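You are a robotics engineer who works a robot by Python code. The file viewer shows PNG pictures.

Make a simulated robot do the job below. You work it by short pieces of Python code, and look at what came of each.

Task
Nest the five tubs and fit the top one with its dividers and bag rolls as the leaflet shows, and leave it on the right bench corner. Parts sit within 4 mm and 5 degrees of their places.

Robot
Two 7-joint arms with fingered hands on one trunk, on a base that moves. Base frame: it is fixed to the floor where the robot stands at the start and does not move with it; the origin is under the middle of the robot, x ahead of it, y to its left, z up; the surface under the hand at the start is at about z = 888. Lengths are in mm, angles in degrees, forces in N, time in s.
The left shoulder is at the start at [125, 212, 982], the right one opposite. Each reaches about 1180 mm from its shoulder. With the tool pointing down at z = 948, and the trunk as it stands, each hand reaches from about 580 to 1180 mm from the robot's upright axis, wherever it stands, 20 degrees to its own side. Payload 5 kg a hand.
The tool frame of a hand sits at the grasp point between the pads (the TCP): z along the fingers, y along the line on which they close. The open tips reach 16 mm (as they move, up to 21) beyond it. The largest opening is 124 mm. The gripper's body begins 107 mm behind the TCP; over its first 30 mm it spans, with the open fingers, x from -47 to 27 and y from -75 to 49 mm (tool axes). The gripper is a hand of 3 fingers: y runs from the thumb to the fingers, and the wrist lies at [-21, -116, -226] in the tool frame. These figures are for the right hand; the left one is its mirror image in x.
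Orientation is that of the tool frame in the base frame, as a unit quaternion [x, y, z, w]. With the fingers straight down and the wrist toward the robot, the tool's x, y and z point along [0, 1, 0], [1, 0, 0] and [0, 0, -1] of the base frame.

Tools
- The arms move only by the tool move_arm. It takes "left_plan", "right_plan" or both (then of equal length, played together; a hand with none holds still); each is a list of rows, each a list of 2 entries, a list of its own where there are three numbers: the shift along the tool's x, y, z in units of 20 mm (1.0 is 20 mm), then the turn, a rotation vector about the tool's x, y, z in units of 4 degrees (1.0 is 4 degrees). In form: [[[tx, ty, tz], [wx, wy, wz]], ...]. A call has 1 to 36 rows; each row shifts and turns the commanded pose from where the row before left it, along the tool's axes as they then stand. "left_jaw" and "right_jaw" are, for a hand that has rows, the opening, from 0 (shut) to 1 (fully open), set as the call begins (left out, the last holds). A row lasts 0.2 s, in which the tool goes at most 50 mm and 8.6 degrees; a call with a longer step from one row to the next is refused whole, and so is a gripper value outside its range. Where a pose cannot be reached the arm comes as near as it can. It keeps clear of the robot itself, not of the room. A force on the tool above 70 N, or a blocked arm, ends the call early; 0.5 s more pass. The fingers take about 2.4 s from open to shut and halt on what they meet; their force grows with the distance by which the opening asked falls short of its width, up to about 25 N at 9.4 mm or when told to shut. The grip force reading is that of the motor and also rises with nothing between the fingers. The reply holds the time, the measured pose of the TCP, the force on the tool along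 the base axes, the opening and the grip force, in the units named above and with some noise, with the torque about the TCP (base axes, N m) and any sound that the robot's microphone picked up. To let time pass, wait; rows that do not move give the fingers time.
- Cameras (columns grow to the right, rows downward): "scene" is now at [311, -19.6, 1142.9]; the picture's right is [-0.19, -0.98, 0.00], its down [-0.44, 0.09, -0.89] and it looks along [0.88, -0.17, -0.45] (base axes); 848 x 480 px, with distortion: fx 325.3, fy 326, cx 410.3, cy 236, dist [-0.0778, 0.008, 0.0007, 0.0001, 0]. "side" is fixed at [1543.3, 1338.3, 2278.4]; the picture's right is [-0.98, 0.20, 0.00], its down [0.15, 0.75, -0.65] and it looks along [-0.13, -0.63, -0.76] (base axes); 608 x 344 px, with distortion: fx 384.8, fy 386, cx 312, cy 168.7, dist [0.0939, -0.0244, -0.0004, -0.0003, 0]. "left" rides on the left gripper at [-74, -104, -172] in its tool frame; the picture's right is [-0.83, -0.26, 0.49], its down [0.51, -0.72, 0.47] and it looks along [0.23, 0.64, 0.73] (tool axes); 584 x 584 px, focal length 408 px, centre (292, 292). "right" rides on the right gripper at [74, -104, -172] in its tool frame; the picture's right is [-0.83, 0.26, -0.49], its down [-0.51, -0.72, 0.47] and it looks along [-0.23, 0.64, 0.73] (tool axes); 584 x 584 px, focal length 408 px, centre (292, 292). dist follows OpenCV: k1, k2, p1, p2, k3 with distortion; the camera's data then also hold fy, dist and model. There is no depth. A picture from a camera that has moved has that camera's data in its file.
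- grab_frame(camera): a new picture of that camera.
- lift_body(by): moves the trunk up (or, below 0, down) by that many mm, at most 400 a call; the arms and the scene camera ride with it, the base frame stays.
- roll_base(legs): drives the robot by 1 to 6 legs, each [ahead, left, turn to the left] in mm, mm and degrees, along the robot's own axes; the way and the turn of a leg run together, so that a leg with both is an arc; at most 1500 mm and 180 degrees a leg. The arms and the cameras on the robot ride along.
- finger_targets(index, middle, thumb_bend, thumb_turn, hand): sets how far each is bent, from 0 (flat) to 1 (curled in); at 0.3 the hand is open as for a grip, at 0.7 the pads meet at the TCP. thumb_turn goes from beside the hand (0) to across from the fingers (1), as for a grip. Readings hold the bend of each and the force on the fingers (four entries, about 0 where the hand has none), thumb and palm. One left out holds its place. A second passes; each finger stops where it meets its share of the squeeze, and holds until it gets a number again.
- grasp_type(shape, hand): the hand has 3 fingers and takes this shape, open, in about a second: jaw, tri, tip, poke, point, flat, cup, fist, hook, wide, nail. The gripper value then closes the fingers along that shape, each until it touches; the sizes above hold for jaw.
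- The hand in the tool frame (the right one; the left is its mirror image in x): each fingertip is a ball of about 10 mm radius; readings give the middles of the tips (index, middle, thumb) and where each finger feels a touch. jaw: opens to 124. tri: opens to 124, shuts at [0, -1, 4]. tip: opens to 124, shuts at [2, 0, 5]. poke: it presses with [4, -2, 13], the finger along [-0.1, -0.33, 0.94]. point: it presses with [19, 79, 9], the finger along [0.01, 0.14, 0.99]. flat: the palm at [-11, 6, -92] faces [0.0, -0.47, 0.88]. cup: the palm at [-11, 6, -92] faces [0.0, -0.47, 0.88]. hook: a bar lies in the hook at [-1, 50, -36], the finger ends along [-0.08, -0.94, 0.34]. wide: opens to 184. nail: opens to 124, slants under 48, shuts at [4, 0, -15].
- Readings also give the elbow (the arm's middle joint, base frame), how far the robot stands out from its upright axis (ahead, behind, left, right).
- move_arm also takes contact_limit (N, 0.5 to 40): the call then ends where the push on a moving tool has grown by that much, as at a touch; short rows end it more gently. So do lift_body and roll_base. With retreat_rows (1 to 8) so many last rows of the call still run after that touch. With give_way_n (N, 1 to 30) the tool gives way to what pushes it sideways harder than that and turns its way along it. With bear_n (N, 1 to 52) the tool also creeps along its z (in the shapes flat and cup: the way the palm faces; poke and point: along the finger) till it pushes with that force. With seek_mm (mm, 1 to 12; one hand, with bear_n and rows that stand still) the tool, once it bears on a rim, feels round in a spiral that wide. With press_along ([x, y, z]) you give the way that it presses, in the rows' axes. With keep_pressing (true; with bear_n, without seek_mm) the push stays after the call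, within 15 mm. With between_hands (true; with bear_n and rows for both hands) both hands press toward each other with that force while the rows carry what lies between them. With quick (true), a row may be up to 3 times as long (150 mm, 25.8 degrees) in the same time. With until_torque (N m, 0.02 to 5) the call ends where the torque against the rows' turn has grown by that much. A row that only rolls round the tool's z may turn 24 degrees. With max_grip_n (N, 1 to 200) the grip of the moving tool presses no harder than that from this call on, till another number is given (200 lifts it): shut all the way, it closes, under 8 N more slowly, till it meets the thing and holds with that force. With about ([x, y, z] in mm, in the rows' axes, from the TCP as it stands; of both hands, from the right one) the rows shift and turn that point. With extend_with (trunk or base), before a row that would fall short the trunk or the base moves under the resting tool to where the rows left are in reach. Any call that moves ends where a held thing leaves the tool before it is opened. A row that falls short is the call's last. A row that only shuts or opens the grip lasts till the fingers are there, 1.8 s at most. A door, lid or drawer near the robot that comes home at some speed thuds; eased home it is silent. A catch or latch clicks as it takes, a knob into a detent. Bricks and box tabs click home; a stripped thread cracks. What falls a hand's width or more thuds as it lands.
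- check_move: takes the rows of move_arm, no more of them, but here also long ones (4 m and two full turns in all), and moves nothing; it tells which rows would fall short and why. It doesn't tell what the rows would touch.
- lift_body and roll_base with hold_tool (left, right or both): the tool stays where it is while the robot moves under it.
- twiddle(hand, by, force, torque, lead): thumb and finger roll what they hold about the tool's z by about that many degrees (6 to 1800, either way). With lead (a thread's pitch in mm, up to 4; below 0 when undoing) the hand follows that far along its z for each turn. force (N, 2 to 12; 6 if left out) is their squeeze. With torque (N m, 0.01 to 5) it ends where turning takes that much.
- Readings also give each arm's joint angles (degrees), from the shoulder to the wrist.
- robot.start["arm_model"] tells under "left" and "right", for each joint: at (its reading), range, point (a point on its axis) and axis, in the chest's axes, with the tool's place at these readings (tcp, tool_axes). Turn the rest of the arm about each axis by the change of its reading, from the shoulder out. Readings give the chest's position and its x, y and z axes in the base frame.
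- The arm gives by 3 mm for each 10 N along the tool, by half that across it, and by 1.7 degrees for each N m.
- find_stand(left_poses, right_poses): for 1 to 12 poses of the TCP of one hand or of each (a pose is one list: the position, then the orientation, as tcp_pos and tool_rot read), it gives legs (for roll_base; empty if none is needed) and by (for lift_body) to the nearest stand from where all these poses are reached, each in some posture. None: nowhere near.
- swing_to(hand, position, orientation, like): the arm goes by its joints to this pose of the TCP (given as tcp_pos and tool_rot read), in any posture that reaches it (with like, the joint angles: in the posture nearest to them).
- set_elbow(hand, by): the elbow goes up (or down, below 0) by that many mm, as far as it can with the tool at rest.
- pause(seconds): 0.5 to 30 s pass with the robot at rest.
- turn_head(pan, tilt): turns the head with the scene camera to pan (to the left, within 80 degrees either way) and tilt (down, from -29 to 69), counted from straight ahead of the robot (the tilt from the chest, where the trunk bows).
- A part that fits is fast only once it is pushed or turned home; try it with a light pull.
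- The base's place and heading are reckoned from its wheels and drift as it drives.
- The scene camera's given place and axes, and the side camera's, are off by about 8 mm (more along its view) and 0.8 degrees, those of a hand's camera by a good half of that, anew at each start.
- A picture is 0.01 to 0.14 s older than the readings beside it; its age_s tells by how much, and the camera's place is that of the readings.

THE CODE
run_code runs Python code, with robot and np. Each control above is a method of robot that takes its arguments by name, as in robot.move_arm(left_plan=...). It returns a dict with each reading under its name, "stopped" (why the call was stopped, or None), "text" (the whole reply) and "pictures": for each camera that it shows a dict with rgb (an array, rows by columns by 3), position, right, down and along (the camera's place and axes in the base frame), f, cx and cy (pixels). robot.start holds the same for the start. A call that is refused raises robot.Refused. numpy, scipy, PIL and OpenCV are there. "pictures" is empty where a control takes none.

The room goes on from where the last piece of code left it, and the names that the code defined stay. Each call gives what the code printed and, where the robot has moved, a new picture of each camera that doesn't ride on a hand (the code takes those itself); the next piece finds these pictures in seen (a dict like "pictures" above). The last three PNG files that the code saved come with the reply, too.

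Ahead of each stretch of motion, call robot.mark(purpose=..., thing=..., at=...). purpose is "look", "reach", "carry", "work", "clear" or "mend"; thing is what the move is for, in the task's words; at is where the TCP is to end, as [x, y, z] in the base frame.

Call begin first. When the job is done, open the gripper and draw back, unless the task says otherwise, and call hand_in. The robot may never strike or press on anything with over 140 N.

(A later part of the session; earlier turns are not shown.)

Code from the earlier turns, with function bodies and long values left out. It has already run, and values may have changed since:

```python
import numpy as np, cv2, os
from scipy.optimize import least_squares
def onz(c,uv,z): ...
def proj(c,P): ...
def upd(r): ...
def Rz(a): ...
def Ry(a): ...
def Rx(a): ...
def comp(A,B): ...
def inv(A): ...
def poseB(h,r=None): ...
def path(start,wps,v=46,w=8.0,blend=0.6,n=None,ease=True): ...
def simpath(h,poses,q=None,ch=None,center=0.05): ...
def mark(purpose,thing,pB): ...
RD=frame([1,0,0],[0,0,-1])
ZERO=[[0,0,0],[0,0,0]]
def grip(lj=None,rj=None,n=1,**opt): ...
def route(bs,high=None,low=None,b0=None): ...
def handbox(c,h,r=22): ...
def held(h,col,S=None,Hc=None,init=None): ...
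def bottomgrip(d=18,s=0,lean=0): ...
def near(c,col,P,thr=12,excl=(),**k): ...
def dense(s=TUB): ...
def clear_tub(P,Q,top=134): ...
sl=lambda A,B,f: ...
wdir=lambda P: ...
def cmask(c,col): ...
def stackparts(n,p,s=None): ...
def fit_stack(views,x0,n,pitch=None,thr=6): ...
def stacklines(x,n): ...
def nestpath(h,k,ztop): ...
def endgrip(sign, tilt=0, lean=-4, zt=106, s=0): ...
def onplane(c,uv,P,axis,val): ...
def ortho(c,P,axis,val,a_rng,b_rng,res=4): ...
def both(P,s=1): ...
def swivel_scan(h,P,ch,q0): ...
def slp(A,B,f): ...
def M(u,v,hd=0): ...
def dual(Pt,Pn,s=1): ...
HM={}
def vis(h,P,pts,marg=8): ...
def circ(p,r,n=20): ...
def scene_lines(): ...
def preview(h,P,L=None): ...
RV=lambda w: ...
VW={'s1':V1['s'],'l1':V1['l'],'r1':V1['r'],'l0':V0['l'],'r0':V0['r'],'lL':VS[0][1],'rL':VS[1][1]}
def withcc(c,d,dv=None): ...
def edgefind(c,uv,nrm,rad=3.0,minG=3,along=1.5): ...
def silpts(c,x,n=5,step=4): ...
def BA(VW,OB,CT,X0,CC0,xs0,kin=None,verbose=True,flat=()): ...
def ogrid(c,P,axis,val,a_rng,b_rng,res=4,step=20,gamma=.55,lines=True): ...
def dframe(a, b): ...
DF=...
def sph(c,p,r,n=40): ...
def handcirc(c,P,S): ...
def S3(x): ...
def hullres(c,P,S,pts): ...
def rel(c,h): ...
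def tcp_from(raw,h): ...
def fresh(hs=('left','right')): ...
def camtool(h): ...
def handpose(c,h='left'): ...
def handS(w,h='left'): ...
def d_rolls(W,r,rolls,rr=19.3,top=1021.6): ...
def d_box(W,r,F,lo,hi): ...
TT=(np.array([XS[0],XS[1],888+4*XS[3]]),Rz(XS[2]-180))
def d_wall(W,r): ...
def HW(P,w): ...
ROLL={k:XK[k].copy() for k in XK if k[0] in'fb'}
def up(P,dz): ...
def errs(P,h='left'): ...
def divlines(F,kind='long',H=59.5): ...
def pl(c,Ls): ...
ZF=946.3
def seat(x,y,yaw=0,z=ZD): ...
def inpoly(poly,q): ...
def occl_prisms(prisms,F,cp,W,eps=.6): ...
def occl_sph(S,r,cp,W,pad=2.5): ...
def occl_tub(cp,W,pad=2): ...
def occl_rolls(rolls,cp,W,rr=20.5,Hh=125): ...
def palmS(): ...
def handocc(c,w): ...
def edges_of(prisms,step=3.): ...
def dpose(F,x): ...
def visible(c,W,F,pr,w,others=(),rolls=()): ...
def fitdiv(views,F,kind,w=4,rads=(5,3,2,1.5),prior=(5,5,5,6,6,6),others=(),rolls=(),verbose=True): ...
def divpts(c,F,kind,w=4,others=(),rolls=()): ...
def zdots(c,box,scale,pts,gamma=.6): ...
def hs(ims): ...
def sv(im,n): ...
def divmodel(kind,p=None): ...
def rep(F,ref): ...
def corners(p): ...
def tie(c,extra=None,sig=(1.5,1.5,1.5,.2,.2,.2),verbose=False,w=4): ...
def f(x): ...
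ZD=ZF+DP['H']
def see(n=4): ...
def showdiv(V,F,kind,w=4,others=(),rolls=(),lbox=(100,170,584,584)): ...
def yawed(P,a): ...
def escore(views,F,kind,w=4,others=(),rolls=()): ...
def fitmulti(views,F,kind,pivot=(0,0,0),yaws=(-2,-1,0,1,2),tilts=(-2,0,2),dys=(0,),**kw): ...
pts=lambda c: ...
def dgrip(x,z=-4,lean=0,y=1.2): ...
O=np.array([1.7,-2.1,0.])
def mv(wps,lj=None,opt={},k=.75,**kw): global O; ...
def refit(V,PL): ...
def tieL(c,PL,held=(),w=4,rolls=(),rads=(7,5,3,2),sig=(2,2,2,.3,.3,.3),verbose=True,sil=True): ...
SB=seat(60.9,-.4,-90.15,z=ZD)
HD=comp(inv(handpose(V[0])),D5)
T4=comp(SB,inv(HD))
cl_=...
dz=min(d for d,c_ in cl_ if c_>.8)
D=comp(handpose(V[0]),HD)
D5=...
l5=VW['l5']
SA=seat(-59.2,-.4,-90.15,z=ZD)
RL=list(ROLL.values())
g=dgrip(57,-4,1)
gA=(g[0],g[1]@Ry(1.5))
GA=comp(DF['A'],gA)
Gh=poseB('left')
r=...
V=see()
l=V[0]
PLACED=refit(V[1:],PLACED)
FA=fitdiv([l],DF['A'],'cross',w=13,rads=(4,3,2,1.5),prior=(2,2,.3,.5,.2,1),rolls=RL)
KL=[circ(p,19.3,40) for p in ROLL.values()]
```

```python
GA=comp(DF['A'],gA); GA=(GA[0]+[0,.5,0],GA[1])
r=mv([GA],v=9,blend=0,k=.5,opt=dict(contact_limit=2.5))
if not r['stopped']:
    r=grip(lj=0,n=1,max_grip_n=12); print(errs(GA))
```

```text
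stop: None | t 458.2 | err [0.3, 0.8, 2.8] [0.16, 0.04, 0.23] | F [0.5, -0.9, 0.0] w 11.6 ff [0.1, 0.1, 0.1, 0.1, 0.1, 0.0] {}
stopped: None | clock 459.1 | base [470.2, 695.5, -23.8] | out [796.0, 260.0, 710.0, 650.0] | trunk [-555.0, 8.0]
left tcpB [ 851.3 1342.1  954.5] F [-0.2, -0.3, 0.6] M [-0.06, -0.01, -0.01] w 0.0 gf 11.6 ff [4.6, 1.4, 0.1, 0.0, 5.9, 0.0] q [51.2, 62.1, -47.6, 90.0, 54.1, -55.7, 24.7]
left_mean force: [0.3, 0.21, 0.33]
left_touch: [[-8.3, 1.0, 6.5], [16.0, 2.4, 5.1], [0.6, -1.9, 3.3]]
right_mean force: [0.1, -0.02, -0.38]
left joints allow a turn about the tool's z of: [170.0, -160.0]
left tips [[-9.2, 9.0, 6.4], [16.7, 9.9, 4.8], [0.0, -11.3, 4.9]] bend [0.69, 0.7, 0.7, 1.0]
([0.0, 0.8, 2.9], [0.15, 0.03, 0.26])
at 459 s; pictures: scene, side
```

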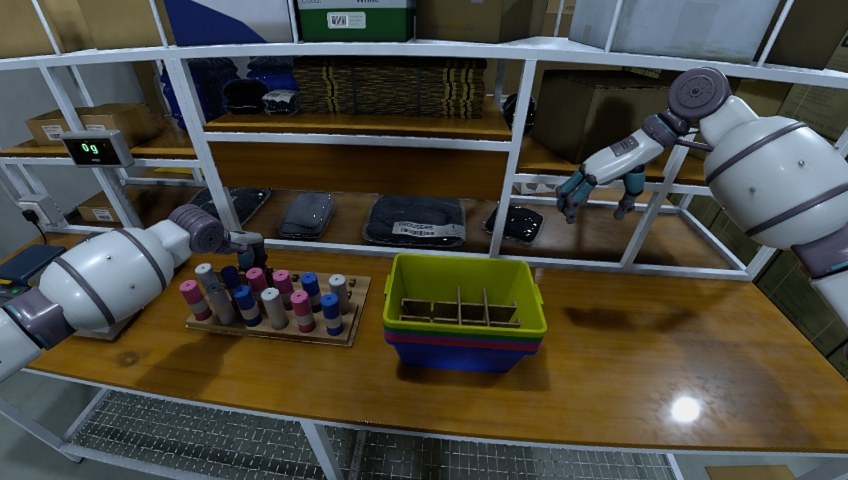

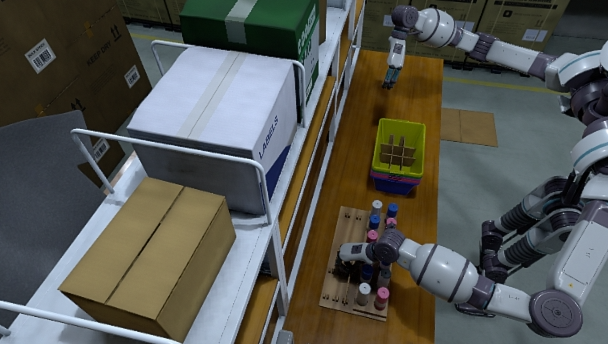

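```python
fresh(); Gh=poseB('left'); HD=comp(inv(Gh),comp(DF['A'],(np.array([0,.5,0]),Rx(-1.5))))
SA=seat(-59.2,-.3,-90.15,z=ZD); T5=comp(SA,inv(HD)); print(T5[0],d_wall(*HW(T5,14)))
W5=[(*up(Gh,22),.3),(Gh[0]+[3,0,70],Gh[1],.6),(Gh[0]+[0,-5,150],Gh[1]),(np.array([790,1150,1170.]),sl(Gh[1],T5[1],.4)),(np.array([T5[0][0]+4,T5[0][1]+30,1170]),sl(Gh[1],T5[1],.97)),(np.array([T5[0][0],T5[0][1],1140]),T5[1]),(*up(T5,72),.7)]
o=simpath('left',path(Gh,W5)+[T5]); print(max(x[1] for x in o),o[-1][0].round())
mark('carry','cross divider',T5[0])
r=mv(W5,k=.5)
V=see(); D=comp(handpose(V[0]),HD)
D5=fitmulti(V,D,'cross',pivot=(57,0,-10),yaws=(-5,-3.5,-2,-.5,1,2.5,4,5.5),tilts=(-4,-2,0,2,4),dys=(-1.5,0,1.5),prior=(2,3,2,4,2,4),others=PLACED); print(rep(D5,SA))
showdiv(V,D5,'cross',others=PLACED,lbox=(50,150,584,584))
```

```text
[ 691.2  856.1 1004.5] 5.890754863442638
0.00040257672402920164 [ 65.  40. -65. 110.  83. -66. -30.]
stop: None | t 463.8 | err [-0.1, -1.3, 1.7] [0.05, -0.04, 0.25] | F [-0.4, -0.3, 0.2] w 0.0 ff [7.8, 4.1, 0.0, 0.0, 11.7, 0.0] {}
scores [np.float64(0.52), np.float64(0.52), np.float64(0.51), np.float64(0.47), np.float64(0.4)] ([-1.7, 2.6, 1.4], [-0.6, -0.8, -1.1])
([-1.5, 3.6, 75.2], [-0.7, -0.8, -0.8])
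at 464 s; pictures: scene, side, a.png, b.png
```

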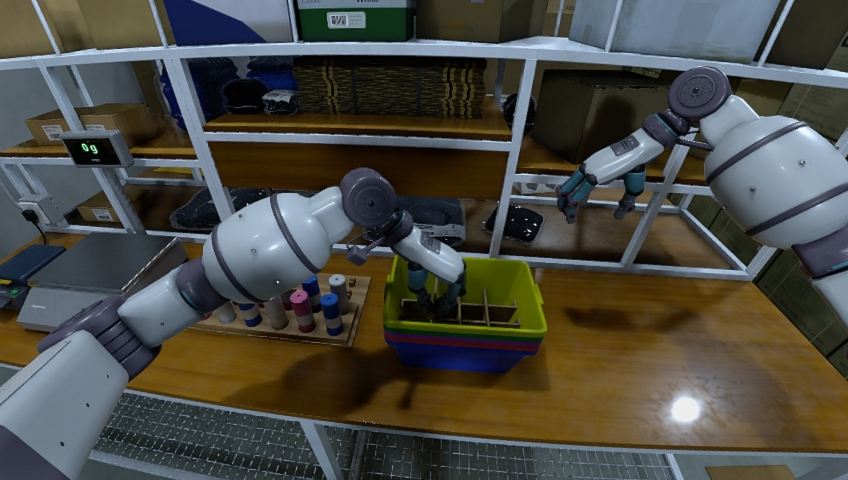

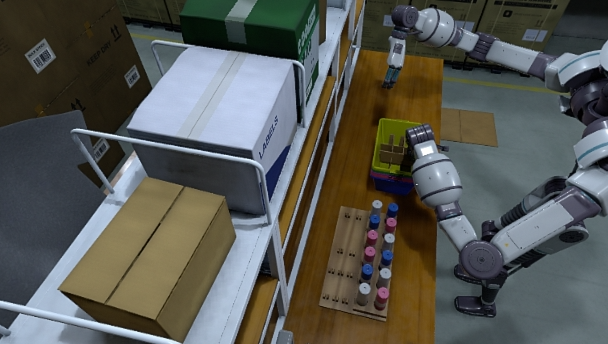

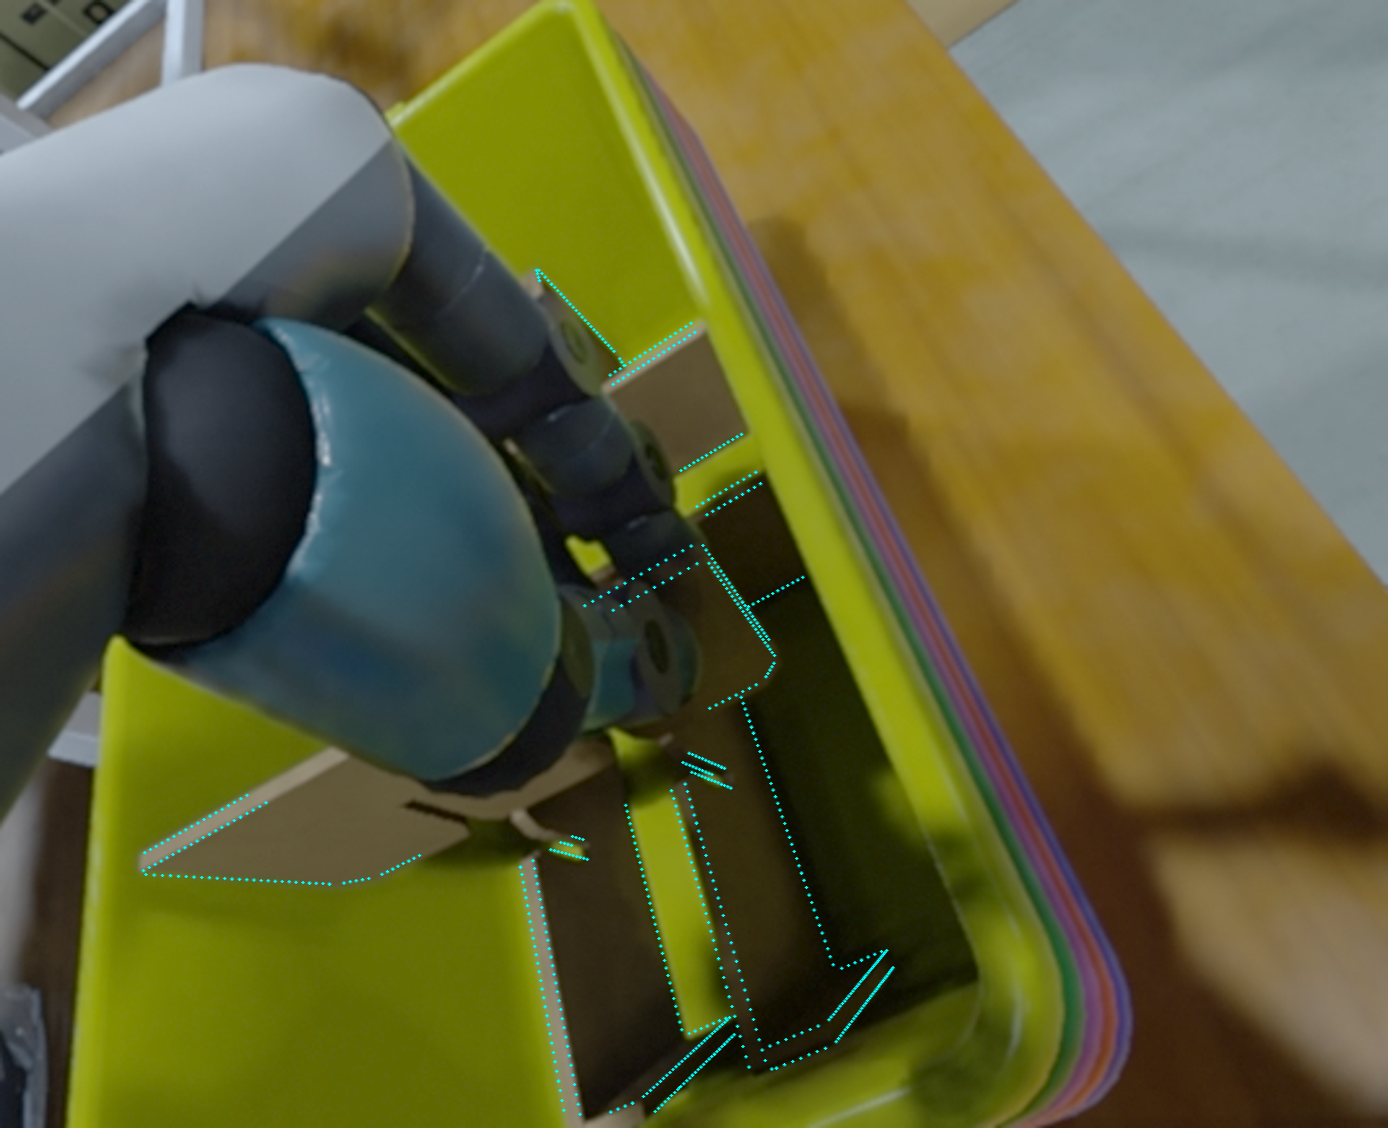

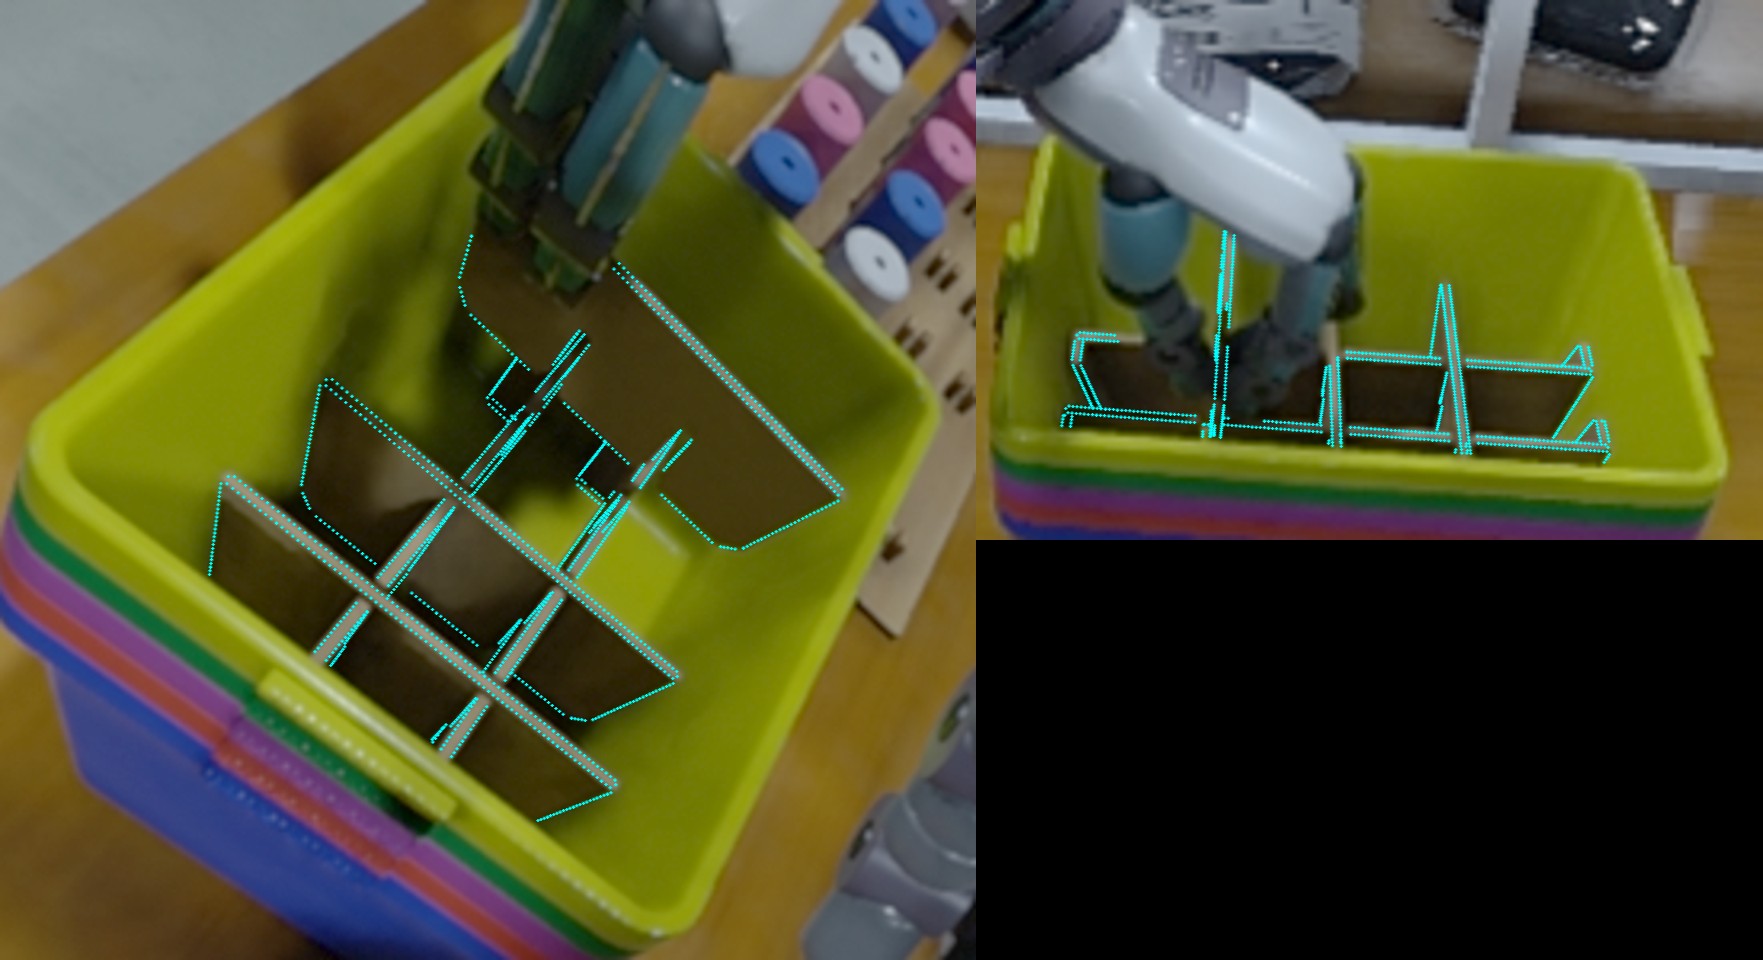

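```python
HD=comp(inv(handpose(V[0])),D5); SA=seat(-59.3,-.2,-90.15,z=ZD); T5=comp(SA,inv(HD)); print(O,d_wall(*HW(T5,14)),d_box(*HW(T5,14),PLACED[1][1],(-130,-2,-60),(130,2,0)))
r=mv([up(T5,58),up(T5,38)],v=18,k=.8)
V=see(); D=comp(handpose(V[0]),HD); D5=fitmulti(V,D,'cross',pivot=(0,0,-30),yaws=(0,),tilts=(-1,0,1),dys=(-1,0,1),prior=(2,2,2,2,2,2),others=PLACED); e=rep(D5,SA); print(e)
if max(abs(e[0][0]),abs(e[0][1]))<2.6:
    HD=comp(inv(handpose(V[0])),D5); T5=comp(SA,inv(HD))
    r=mv([up(T5,31),up(T5,-3)],v=4.5,blend=0,k=.55,opt=dict(contact_limit=3))
    V=see(); D=comp(handpose(V[0]),HD); D5=fitdiv(V,D,'cross',rads=(3,2,1.5),prior=(2,2,2,2,2,2),others=PLACED); print(rep(D5,SA))
showdiv(V,D5,'cross',others=PLACED,lbox=(50,150,584,584))
```

```text
[-0.3 -0.8  3.7] 4.348726563617204 5.4161132693607
stop: None | t 464.9 | err [0.1, 2.1, 1.3] [-0.01, -0.12, -0.35] | F [1.1, -0.5, 0.0] w 0.0 ff [7.6, 4.5, 0.0, 0.0, 12.1, 0.1] {}
scores [np.float64(0.51), np.float64(0.5), np.float64(0.5), np.float64(0.5), np.float64(0.5)] ([-0.5, -0.6, 1.4], [-0.8, 0.1, -0.1])
([-0.6, -2.3, 40.8], [-0.8, 0.3, -0.4])
stop: stopped in row 10 (left hand): the force on the tool changed by as muc | t 467.6 | err [-0.6, -0.3, 4.6] [-0.1, 0.24, -0.13] | F [0.3, 0.8, 1.0] w 0.0 ff [8.1, 4.2, 0.1, 0.0, 12.8, 0.1] {}
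fit [-0.41, -0.3, -0.63, -0.05, -0.33, 1.06] [('left', 41, 0.22), ('right', 124, 0.32), ('scene', 30, 0.22)]
([0.2, 0.1, 0.7], [0.0, -0.6, 0.9])
at 468 s; pictures: scene, side, a.png, b.png
```

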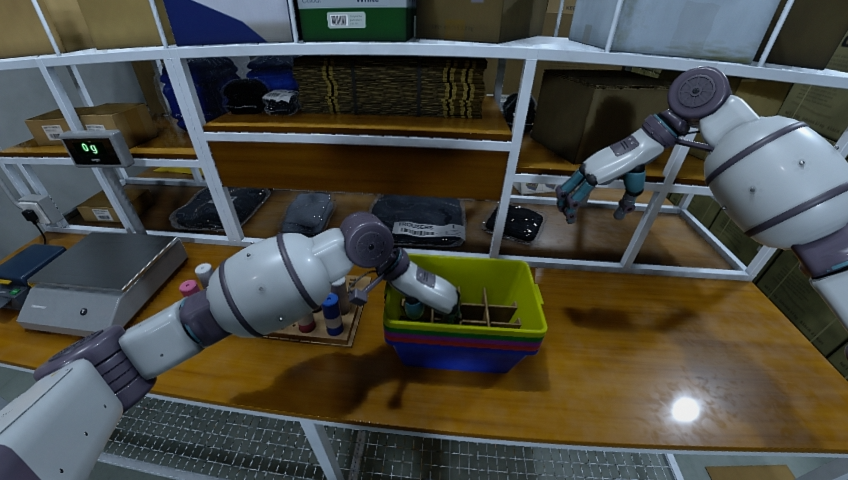

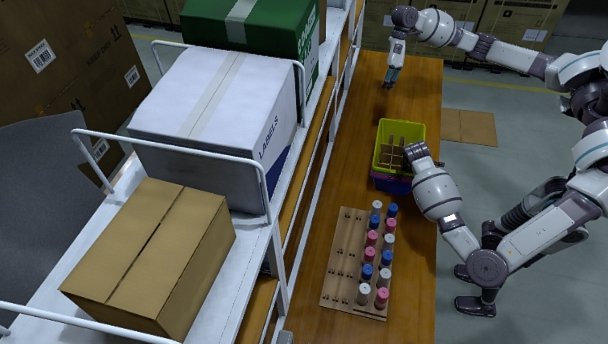

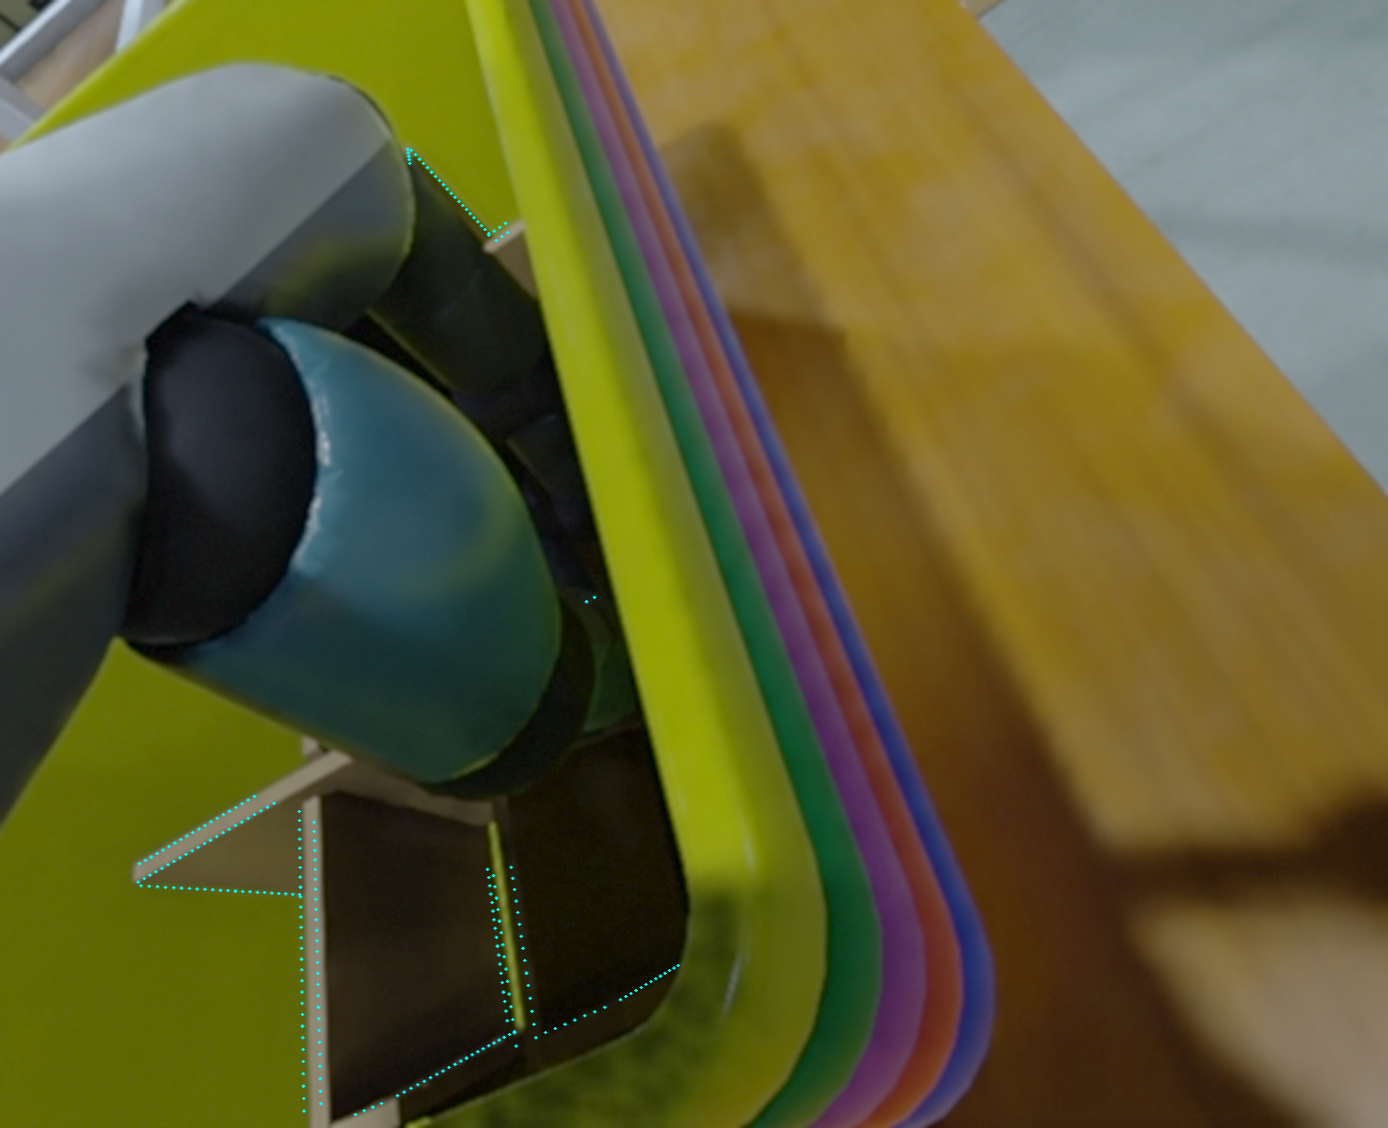

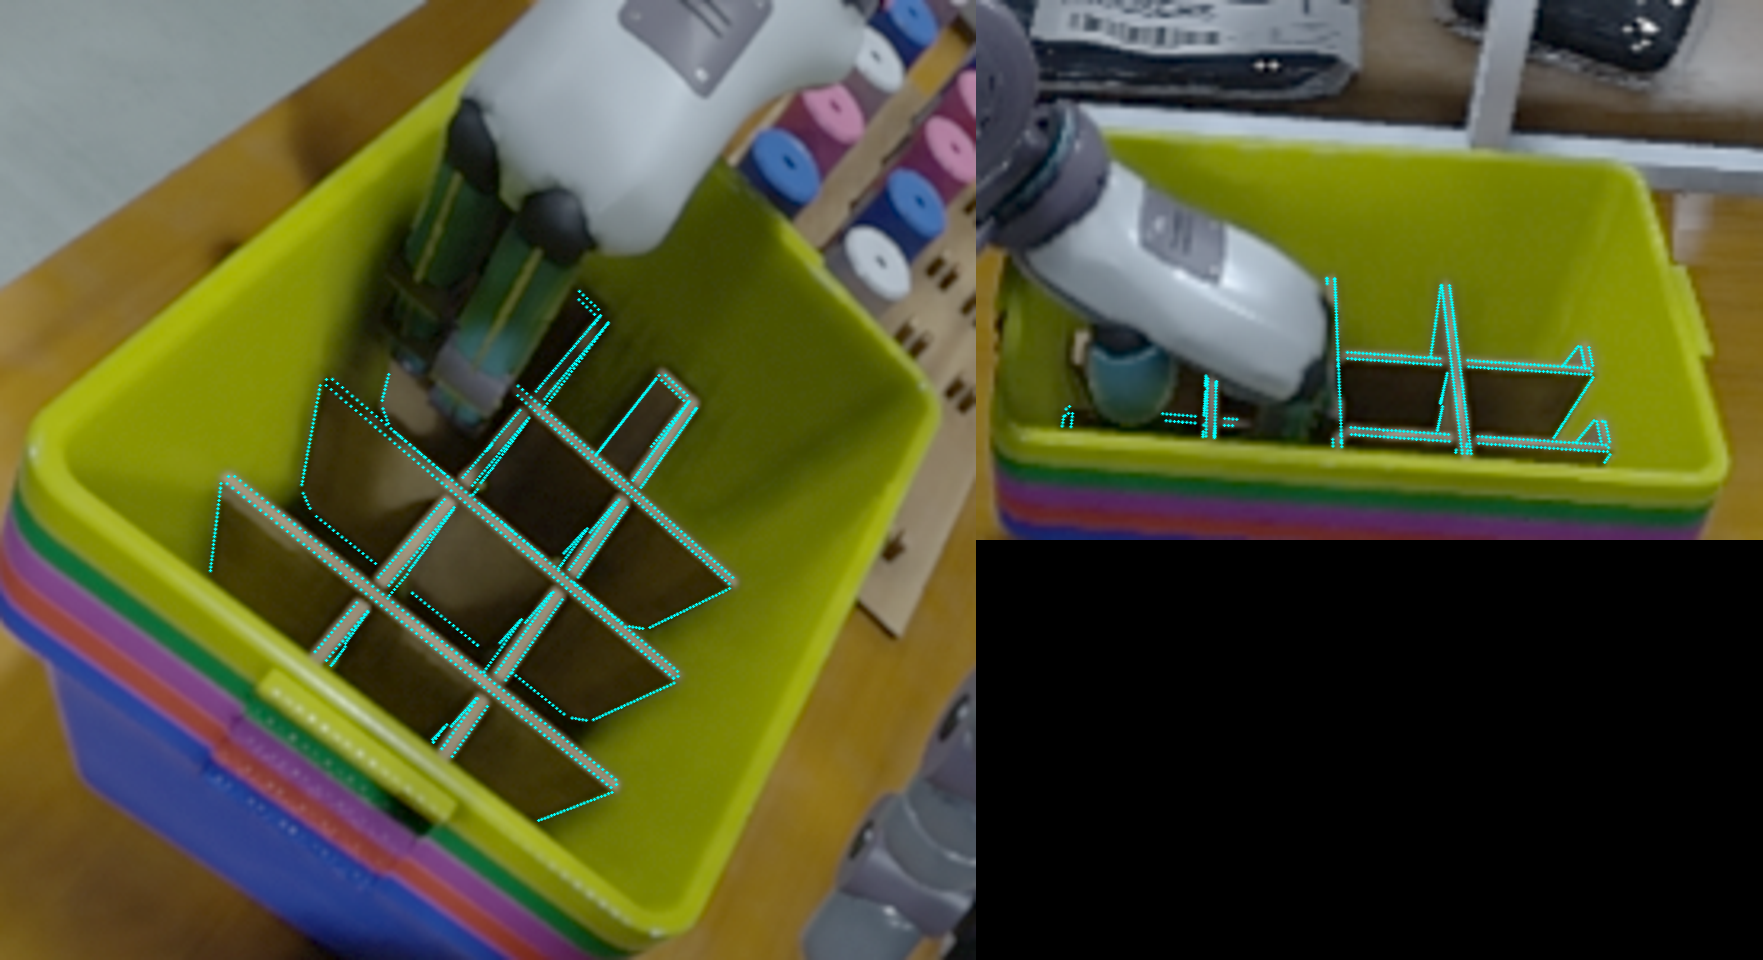

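```python
PLACED.append(('cross',D5))
import itertools
RH=123.6; ZR=ZF+RH
COLS=[-84.7,-30,30,84.7]; ROWS={'blue':48.4,'white':0,'pink':-48.4}
def cell(x,y): return TT[0]*[1,1,0]+TT[1]@np.array([x,y,0.])+[0,0,ZR]
RC=np.array([3.5,.5,0])
def rgrip(top,yaw,depth=5.5,lean=0):
    R=Rz(1.8+yaw)@RD@Rx(lean); return (top-[0,0,depth]-R@RC,R)
def rclear(top,yaw,others,w,tub=False,depth=5.5,lean=0):
    G=rgrip(top,yaw,depth,lean); out=999
    for dz in(0,8):
        W,rr=HW(up(G,dz),w); out=min(out,d_rolls(W,rr,others))
        if tub: out=min(out,d_wall(W,rr))
    return out
yaws=np.arange(-150,61,5.)
prev=[]
for col,y in ROWS.items():
    tab={}
    for i in range(4):
        for S in itertools.product((0,1),repeat=2):
            nb=[j for j,s_ in zip((i-1,i+1),S) if s_ and 0<=j<4]
            key=(i,tuple(nb))
            if key in tab: continue
            cl_=np.array([rclear(cell(COLS[i],y),a,prev+[cell(COLS[j],y) for j in nb],42,True) for a in yaws]); tab[key]=cl_
            good=yaws[cl_>2.5]
            print(col,key,'best',round(cl_.max(),1),yaws[cl_.argmax()],'| >2.5:',[(int(g[0]),int(g[-1]),round(float(cl_[np.isin(yaws,g)].max()),1)) for g in np.split(good,np.where(np.diff(good)>5)[0]+1) if len(g)])
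    prev+=[cell(x,y) for x in COLS]
```

```text
blue (0, ()) best 9.4 -130.0 | >2.5: [(-140, -60, 9.4), (60, 60, 4.8)]
blue (0, (1,)) best 1.2 -145.0 | >2.5: []
blue (1, ()) best 26.8 -105.0 | >2.5: [(-140, -60, 26.8), (60, 60, 4.8)]
blue (1, (2,)) best 3.7 -140.0 | >2.5: [(-140, -140, 3.7)]
blue (1, (0,)) best 4.2 -135.0 | >2.5: [(-140, -135, 4.2)]
blue (1, (0, 2)) best 3.7 -140.0 | >2.5: [(-140, -140, 3.7)]
blue (2, ()) best 26.8 -105.0 | >2.5: [(-140, -60, 26.8), (60, 60, 4.8)]
blue (2, (3,)) best 1.2 -145.0 | >2.5: []
blue (2, (1,)) best 6.5 -135.0 | >2.5: [(-140, -130, 6.5), (-65, -60, 4.8)]
blue (2, (1, 3)) best 1.2 -145.0 | >2.5: []
blue (3, ()) best 9.4 -130.0 | >2.5: [(-140, -60, 9.4), (60, 60, 4.8)]
blue (3, (2,)) best 4.2 -135.0 | >2.5: [(-140, -135, 4.2)]
white (0, ()) best 11.1 -130.0 | >2.5: [(-140, -65, 11.1)]
white (0, (1,)) best 1.5 -145.0 | >2.5: []
white (1, ()) best 16.9 -100.0 | >2.5: [(-130, -65, 16.9)]
white (1, (2,)) best 2.2 -140.0 | >2.5: []
white (1, (0,)) best 2.2 -140.0 | >2.5: []
white (1, (0, 2)) best 2.2 -140.0 | >2.5: []
white (2, ()) best 16.3 -100.0 | >2.5: [(-140, -65, 16.3)]
white (2, (3,)) best 1.5 -145.0 | >2.5: []
white (2, (1,)) best 5.6 -135.0 | >2.5: [(-140, -130, 5.6), (-65, -65, 2.7)]
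white (2, (1, 3)) best 1.5 -145.0 | >2.5: []
white (3, ()) best 7.3 -90.0 | >2.5: [(-130, -65, 7.3)]
white (3, (2,)) best 2.2 -140.0 | >2.5: []
pink (0, ()) best 6.3 -115.0 | >2.5: [(-120, -65, 6.3)]
pink (0, (1,)) best -2.2 55.0 | >2.5: []
pink (1, ()) best 15.9 -100.0 | >2.5: [(-120, -65, 15.9)]
pink (1, (2,)) best -1.4 60.0 | >2.5: []
pink (1, (0,)) best 1.3 -60.0 | >2.5: []
pink (1, (0, 2)) best -1.5 -130.0 | >2.5: []
pink (2, ()) best 15.9 -100.0 | >2.5: [(-120, -65, 15.9)]
pink (2, (3,)) best -2.2 55.0 | >2.5: []
pink (2, (1,)) best 2.7 -65.0 | >2.5: [(-65, -65, 2.7)]
pink (2, (1, 3)) best -2.6 -135.0 | >2.5: []
pink (3, ()) best 7.3 -90.0 | >2.5: [(-120, -65, 7.3)]
pink (3, (2,)) best 1.3 -60.0 | >2.5: []
at 468 s; pictures: none, as the robot has not moved
```

```python
COLS=[-85.3,-30,30,85.3]
yaws=np.arange(-145,-29,2.5)
for depth,lean in((3,0),(3,4),(3,-4),(1.5,0)):
    print('depth',depth,'lean',lean); prev=[]
    for col,y in ROWS.items():
        row=[]
        for i in range(4):
            oth=prev+[cell(COLS[j],y) for j in range(i)]
            cl_=np.array([rclear(cell(COLS[i],y),a,oth,40.5,True,depth,lean) for a in yaws]); m=yaws>-100
            row.append((float(yaws[m][cl_[m].argmax()]),round(float(cl_[m].max()),1),float(yaws[~m][cl_[~m].argmax()]),round(float(cl_[~m].max()),1)))
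        print('  ',col,row); prev+=[cell(x,y) for x in COLS]
COLOR=dict(f0='blue',f1='pink',f2='white',f3='blue',f4='white',f5='pink',b0='white',b1='blue',b2='pink',b3='pink',b4='blue',b5='white')
yk=np.arange(-90,1,7.5)
for k in('f0','b1','f3','b4'): print(k,[(int(a),round(float(rclear(ROLL[k],a,[ROLL[j] for j in ROLL if j!=k],48,False,3)),1)) for a in yk])
```

```text
depth 3 lean 0
   blue [(-67.5, 9.7, -127.5, 10.9), (-57.5, 4.6, -137.5, 6.3), (-60.0, 5.8, -135.0, 7.7), (-57.5, 4.6, -137.5, 6.3)]
   white [(-77.5, 6.9, -130.0, 11.1), (-62.5, 1.9, -140.0, 4.6), (-65.0, 3.8, -135.0, 7.4), (-62.5, 1.9, -140.0, 4.6)]
   pink [(-77.5, 6.9, -115.0, 7.1), (-62.5, 1.9, -130.0, 1.4), (-65.0, 3.8, -125.0, 2.7), (-62.5, 1.9, -130.0, 1.4)]
depth 3 lean 4
   blue [(-72.5, 10.5, -127.5, 12.9), (-60.0, 4.1, -140.0, 7.3), (-62.5, 6.0, -135.0, 9.2), (-60.0, 4.1, -140.0, 7.3)]
   white [(-85.0, 8.1, -127.5, 12.5), (-62.5, 2.4, -137.5, 6.6), (-67.5, 3.4, -135.0, 8.1), (-62.5, 2.4, -137.5, 6.6)]
   pink [(-85.0, 8.1, -112.5, 8.8), (-62.5, 2.4, -127.5, 1.0), (-67.5, 3.4, -122.5, 2.3), (-62.5, 2.4, -127.5, 1.0)]
depth 3 lean -4
   blue [(-65.0, 8.9, -127.5, 9.3), (-55.0, 4.9, -137.5, 4.6), (-57.5, 6.0, -132.5, 6.3), (-55.0, 4.9, -137.5, 4.6)]
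   white [(-70.0, 6.8, -130.0, 10.3), (-60.0, 1.2, -142.5, 2.5), (-65.0, 2.7, -137.5, 5.0), (-60.0, 1.2, -142.5, 2.5)]
   pink [(-70.0, 6.8, -120.0, 6.6), (-60.0, 1.2, -132.5, 2.1), (-65.0, 2.7, -127.5, 3.1), (-60.0, 1.2, -132.5, 2.1)]
depth 1.5 lean 0
   blue [(-67.5, 10.1, -127.5, 11.4), (-57.5, 5.1, -137.5, 6.9), (-60.0, 6.3, -135.0, 8.2), (-57.5, 5.1, -137.5, 6.9)]
   white [(-77.5, 7.5, -127.5, 11.4), (-62.5, 2.2, -137.5, 5.5), (-65.0, 3.9, -135.0, 8.1), (-62.5, 2.2, -137.5, 5.5)]
   pink [(-77.5, 7.5, -115.0, 7.7), (-62.5, 2.2, -130.0, 2.1), (-65.0, 3.9, -125.0, 3.2), (-62.5, 2.2, -130.0, 2.1)]
f0 [(-90, -0.2), (-82, 1.9), (-75, 5.3), (-67, 9.6), (-60, 12.6), (-52, 7.8), (-45, 3.0), (-37, -1.3), (-30, -4.6), (-22, -6.5), (-15, -6.7), (-7, -5.1), (0, -3.1)]
b1 [(-90, -0.9), (-82, 0.1), (-75, -0.9), (-67, -0.4), (-60, 1.7), (-52, 5.1), (-45, 8.4), (-37, 3.4), (-30, -1.2), (-22, -5.0), (-15, -7.5), (-7, -8.4), (0, -7.7)]
f3 [(-90, -1.6), (-82, 0.2), (-75, -0.1), (-67, 0.6), (-60, 2.9), (-52, 6.0), (-45, 1.3), (-37, -2.9), (-30, -6.2), (-22, -7.9), (-15, -7.8), (-7, -5.8), (0, -4.4)]
b4 [(-90, 0.2), (-82, -0.8), (-75, -1.8), (-67, -1.1), (-60, 1.0), (-52, 4.5), (-45, 8.6), (-37, 3.5), (-30, -0.8), (-22, -4.5), (-15, -6.9), (-7, -7.7), (0, -6.8)]
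at 468 s; pictures: none, as the robot has not moved
```

```python
RP=dict(r=19.3,rt=19.0,zt=1.2)
def rollpts(c,top,ax,n=26):
    # outline points of a roll (top centre, unit axis upward) as seen from camera c: points, tangents
    cp=np.array(c['position']); d=cp-top; dp=d-(d@ax)*ax; D_=np.linalg.norm(dp); e1=dp/D_; e2=np.cross(ax,e1); r=RP['r']; P_=[];T_=[]
    th=np.arccos(min(r/D_,.999))
    for sg in(1,-1):
        z=np.linspace(5,RH-5,n); P_.append(top-z[:,None]*ax+r*(np.cos(th)*e1+sg*np.sin(th)*e2)); T_.append(np.tile(ax,(n,1)))
    a=np.linspace(th+.12,2*np.pi-th-.12,n); P_.append(top-RP['zt']*ax+RP['rt']*(np.outer(np.cos(a),e1)+np.outer(np.sin(a),e2))); T_.append(np.outer(-np.sin(a),e1)+np.outer(np.cos(a),e2))
    a=np.linspace(-th+.15,th-.15,n//2); P_.append(top-(RH-RP['zt'])*ax+RP['rt']*(np.outer(np.cos(a),e1)+np.outer(np.sin(a),e2))); T_.append(np.outer(-np.sin(a),e1)+np.outer(np.cos(a),e2))
    return np.concatenate(P_),np.concatenate(T_)
def occl_cyl(rolls,cp,W,pad=1.5):
    hid=np.zeros(len(W),bool)
    for p in rolls:
        d=cp-W; o=W[:,:2]-p[:2]; a=(d[:,:2]**2).sum(1); b=(o*d[:,:2]).sum(1); cq=(o**2).sum(1)-(RP['r']+pad)**2; disc=b*b-a*cq; ok=disc>0
        s0=(-b-np.sqrt(np.abs(disc)))/a; s1=(-b+np.sqrt(np.abs(disc)))/a; s0=np.maximum(s0,0)
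        hid|=ok&(s1>0)&(s0<1)&(W[:,2]+d[:,2]*s0<p[2]+pad)
    return hid
def rvis(c,W,w,rolls,zmin=0):
    cp=np.array(c['position']); uv=proj(c,W); hh,ww=c['rgb'].shape[:2]
    k=(uv[:,0]>5)&(uv[:,1]>5)&(uv[:,0]<ww-6)&(uv[:,1]<hh-6)&((W-cp)@c['along']>30)&(W[:,2]>zmin)
    k&=~occl_sph(*handocc(c,w),cp,W,2)&~occl_tub(cp,W,0)&~occl_cyl(rolls,cp,W)
    if (W[:,1]<1000).any():
        # the stack hides what lies behind it, the dividers what lies behind them
        for kind,Fo in PLACED: k&=~occl_prisms(divmodel(kind),Fo,cp,W,1)
    if c['k']!='scene':
        i=np.clip(uv.round().astype(int),0,583); m=HM[c['k']].copy()
        if c['k']=='left': m[:,200:]=0; m[405:]=0
        k&=m[i[:,1],i[:,0]]==0
    return k
def rpose(top,ax,x): return top+x[:3],RV([x[3],x[4],0])@ax
def fitroll(views,top,ax=np.array([0,0,1.]),w=35,rolls=(),prior=(3,3,1,2,2),rads=(6,4,2.5,1.5),zmin=0,verbose=True,fix_bottom=None):
    x=np.zeros(5); prior=np.array(prior,float); data=[]
    for rad in rads:
        t_,a_=rpose(top,ax,x); data=[]
        for c in views:
            W,T=rollpts(c,t_,a_); k=rvis(c,W,w,rolls,zmin)
            if k.sum()<3: continue
            idx=np.where(k)[0]; uv=proj(c,W[k]); t=proj(c,W[k]+T[k])-uv; t/=np.linalg.norm(t,axis=1)[:,None]; nr=np.c_[t[:,1],-t[:,0]]
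            sc={'scene':.4,'right':.6,'left':1}[c['k']]
            e,ok,g=edgefind(c,uv,nr,max(rad*sc,1.2),minG=4,along=1); data.append((c,idx[ok],e[ok],nr[ok],np.minimum(1,g[ok]/15)*{'scene':1.3,'right':1,'left':.6}[c['k']]))
        def f(x,parts=False):
            t_,a_=rpose(top,ax,x); R=[((proj(c,rollpts(c,t_,a_)[0][i])-e)*n).sum(1)*(1 if parts else wt) for c,i,e,n,wt in data]
            return R if parts else np.concatenate(R+[x/prior*1.5])
        so=least_squares(f,x,loss='cauchy',f_scale=max(.5,rad/4)); x=so.x
    if verbose: print('roll',x.round(2).tolist(),[(d[0]['k'],len(r_),round(float(np.median(np.abs(r_))),2) if len(r_) else 0) for d,r_ in zip(data,f(x,True))])
    return rpose(top,ax,x)
def rdots(c,top,ax,w=35,rolls=(),zmin=0):
    W,T=rollpts(c,top,ax,40); return proj(c,W[rvis(c,W,w,rolls,zmin)])
Z=np.array([0,0,1.])
l7=VW['l7']; pts=[]
for c_,ks,w_ in((l7,('b3','b4'),12),(VW['l5'],('b1','b2','f2'),13),(VW['l1'],('b1','b2','b3'),16)):
    for k in ks:
        oth=[ROLL[j] for j in ROLL if j!=k]; t_,a_=fitroll([c_],ROLL[k],w=w_,rolls=oth,prior=(3,3,.3,1,1),zmin=918)
        if c_ is VW['l5']: pts.append(rdots(c_,t_,a_,w_,oth,900))
sv(zdots(VW['l5'],(250,280,584,584),4,np.concatenate(pts)),'a.png')
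```

```text
roll [0.86, 2.14, 0.05, -1.17, 0.44] [('left', 58, 0.44)]
roll [0.49, 2.09, 0.01, -0.13, -0.06] [('left', 44, 0.39)]
roll [0.99, -0.79, 0.0, 0.17, 1.02] [('left', 65, 0.33)]
roll [0.42, -0.36, 0.01, -0.69, 0.22] [('left', 65, 0.36)]
roll [1.58, -0.76, 0.01, 1.41, -0.02] [('left', 35, 0.26)]
roll [0.75, 0.39, 0.02, -0.89, 1.18] [('left', 67, 0.4)]
roll [0.06, 0.65, 0.01, -0.23, 0.05] [('left', 57, 0.29)]
roll [0.22, 0.75, 0.02, -0.12, 0.21] [('left', 45, 0.49)]
at 468 s; pictures: a.png
```

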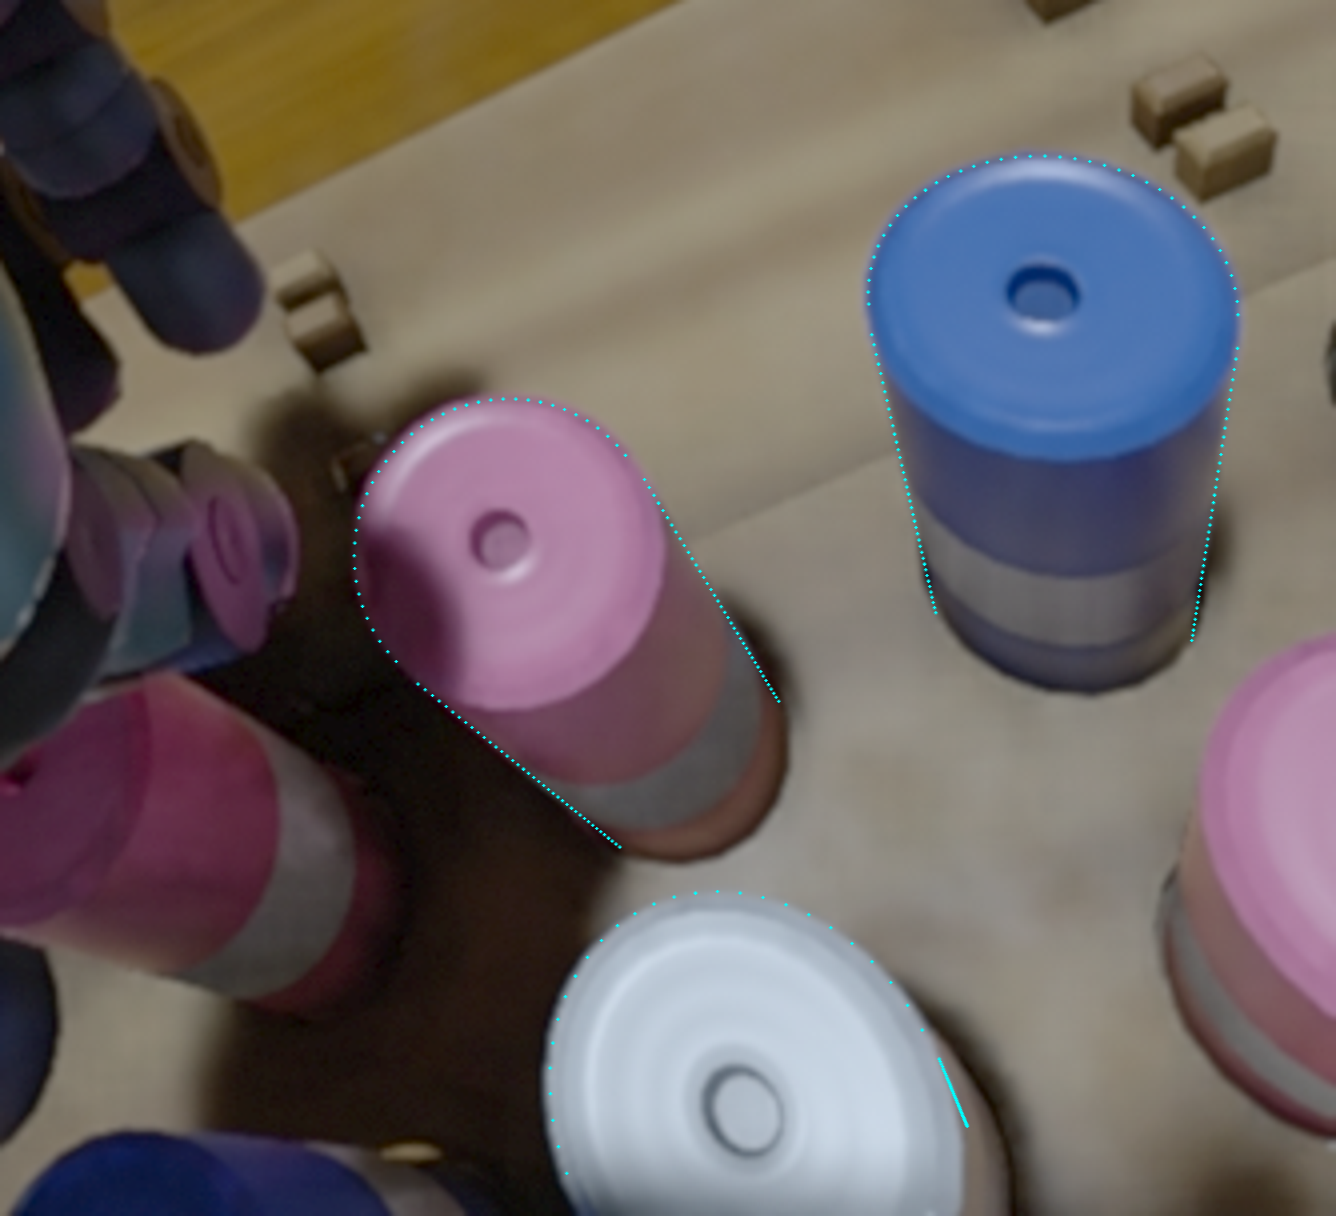

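```python
DEP=3.5; LEAN=2
def pickyaw(k):
    oth=[ROLL[j] for j in ROLL if j!=k]; ys=np.arange(-75,-34,2.5); cl_=np.array([min(rclear(ROLL[k],a,oth,48,False,DEP,LEAN),8)-abs(a+60)*.02 for a in ys]); return float(ys[cl_.argmax()]),round(float(cl_.max()),1)
key='f0'; ya=pickyaw(key); print(ya); G=rgrip(ROLL[key],ya[0],DEP,LEAN)
fresh(); Gh=poseB('left')
mark('clear','cross divider',Gh[0]+[0,0,110])
r=upd(robot.move_arm(left_plan=[ZERO],left_jaw=.105)); print(r['left_grip_width'],r['left_finger forces'])
mark('reach','blue bag roll',G[0])
r=mv([(*up(Gh,25),.6),(Gh[0]+[8,0,118],Gh[1]),(G[0]+[-3,-70,105],G[1]),up(G,70),(*up(G,28),.6)],lj=.39)
V=see(); l=V[0]
PLACED=refit(V[1:],PLACED)
oth=[ROLL[j] for j in ROLL if j!=key]
t_,a_=fitroll([l],ROLL[key],w=48,rolls=oth,prior=(3,3,.3,.5,.5),zmin=918)
sv(zdots(l,(150,200,584,584),3,rdots(l,t_,a_,48,oth,905)),'a.png')
pts=lambda c:np.concatenate([divpts(c,F,kd,48,[o for o in PLACED if o[1] is not F]) for kd,F in PLACED])
sv(hs([zdots(V[1],(40,0,345,300),3.2,pts(V[1])),zdots(V[2],(380,225,555,345),4.5,pts(V[2]))]),'b.png')
```

```text
(-60.0, 8.0)
12.7 [0.0, 0.0, 0.0, 0.1, 0.1, 0.0]
stop: None | t 471.5 | err [-4.1, -0.2, -1.6] [-0.04, -0.16, 0.23] | F [-0.4, -1.0, 0.7] w 46.7 ff [0.1, 0.1, 0.0, 0.1, 0.0, 0.0] {}
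long ([1.4, 23.7, -0.3], [3.2, -0.0, -0.0])
long ([1.2, -24.5, 0.2], [-1.2, -0.0, -0.0])
cross ([0.5, 1.4, 0.7], [0.0, 0.0, 0.1])
cross ([0.3, 61.3, 1.1], [0.1, -0.3, -0.0])
cross ([0.2, -58.8, 0.7], [0.0, 0.1, 0.7])
roll [-0.66, 0.23, -0.0, -0.21, 0.06] [('left', 39, 0.36)]
at 472 s; pictures: scene, side, a.png, b.png
```

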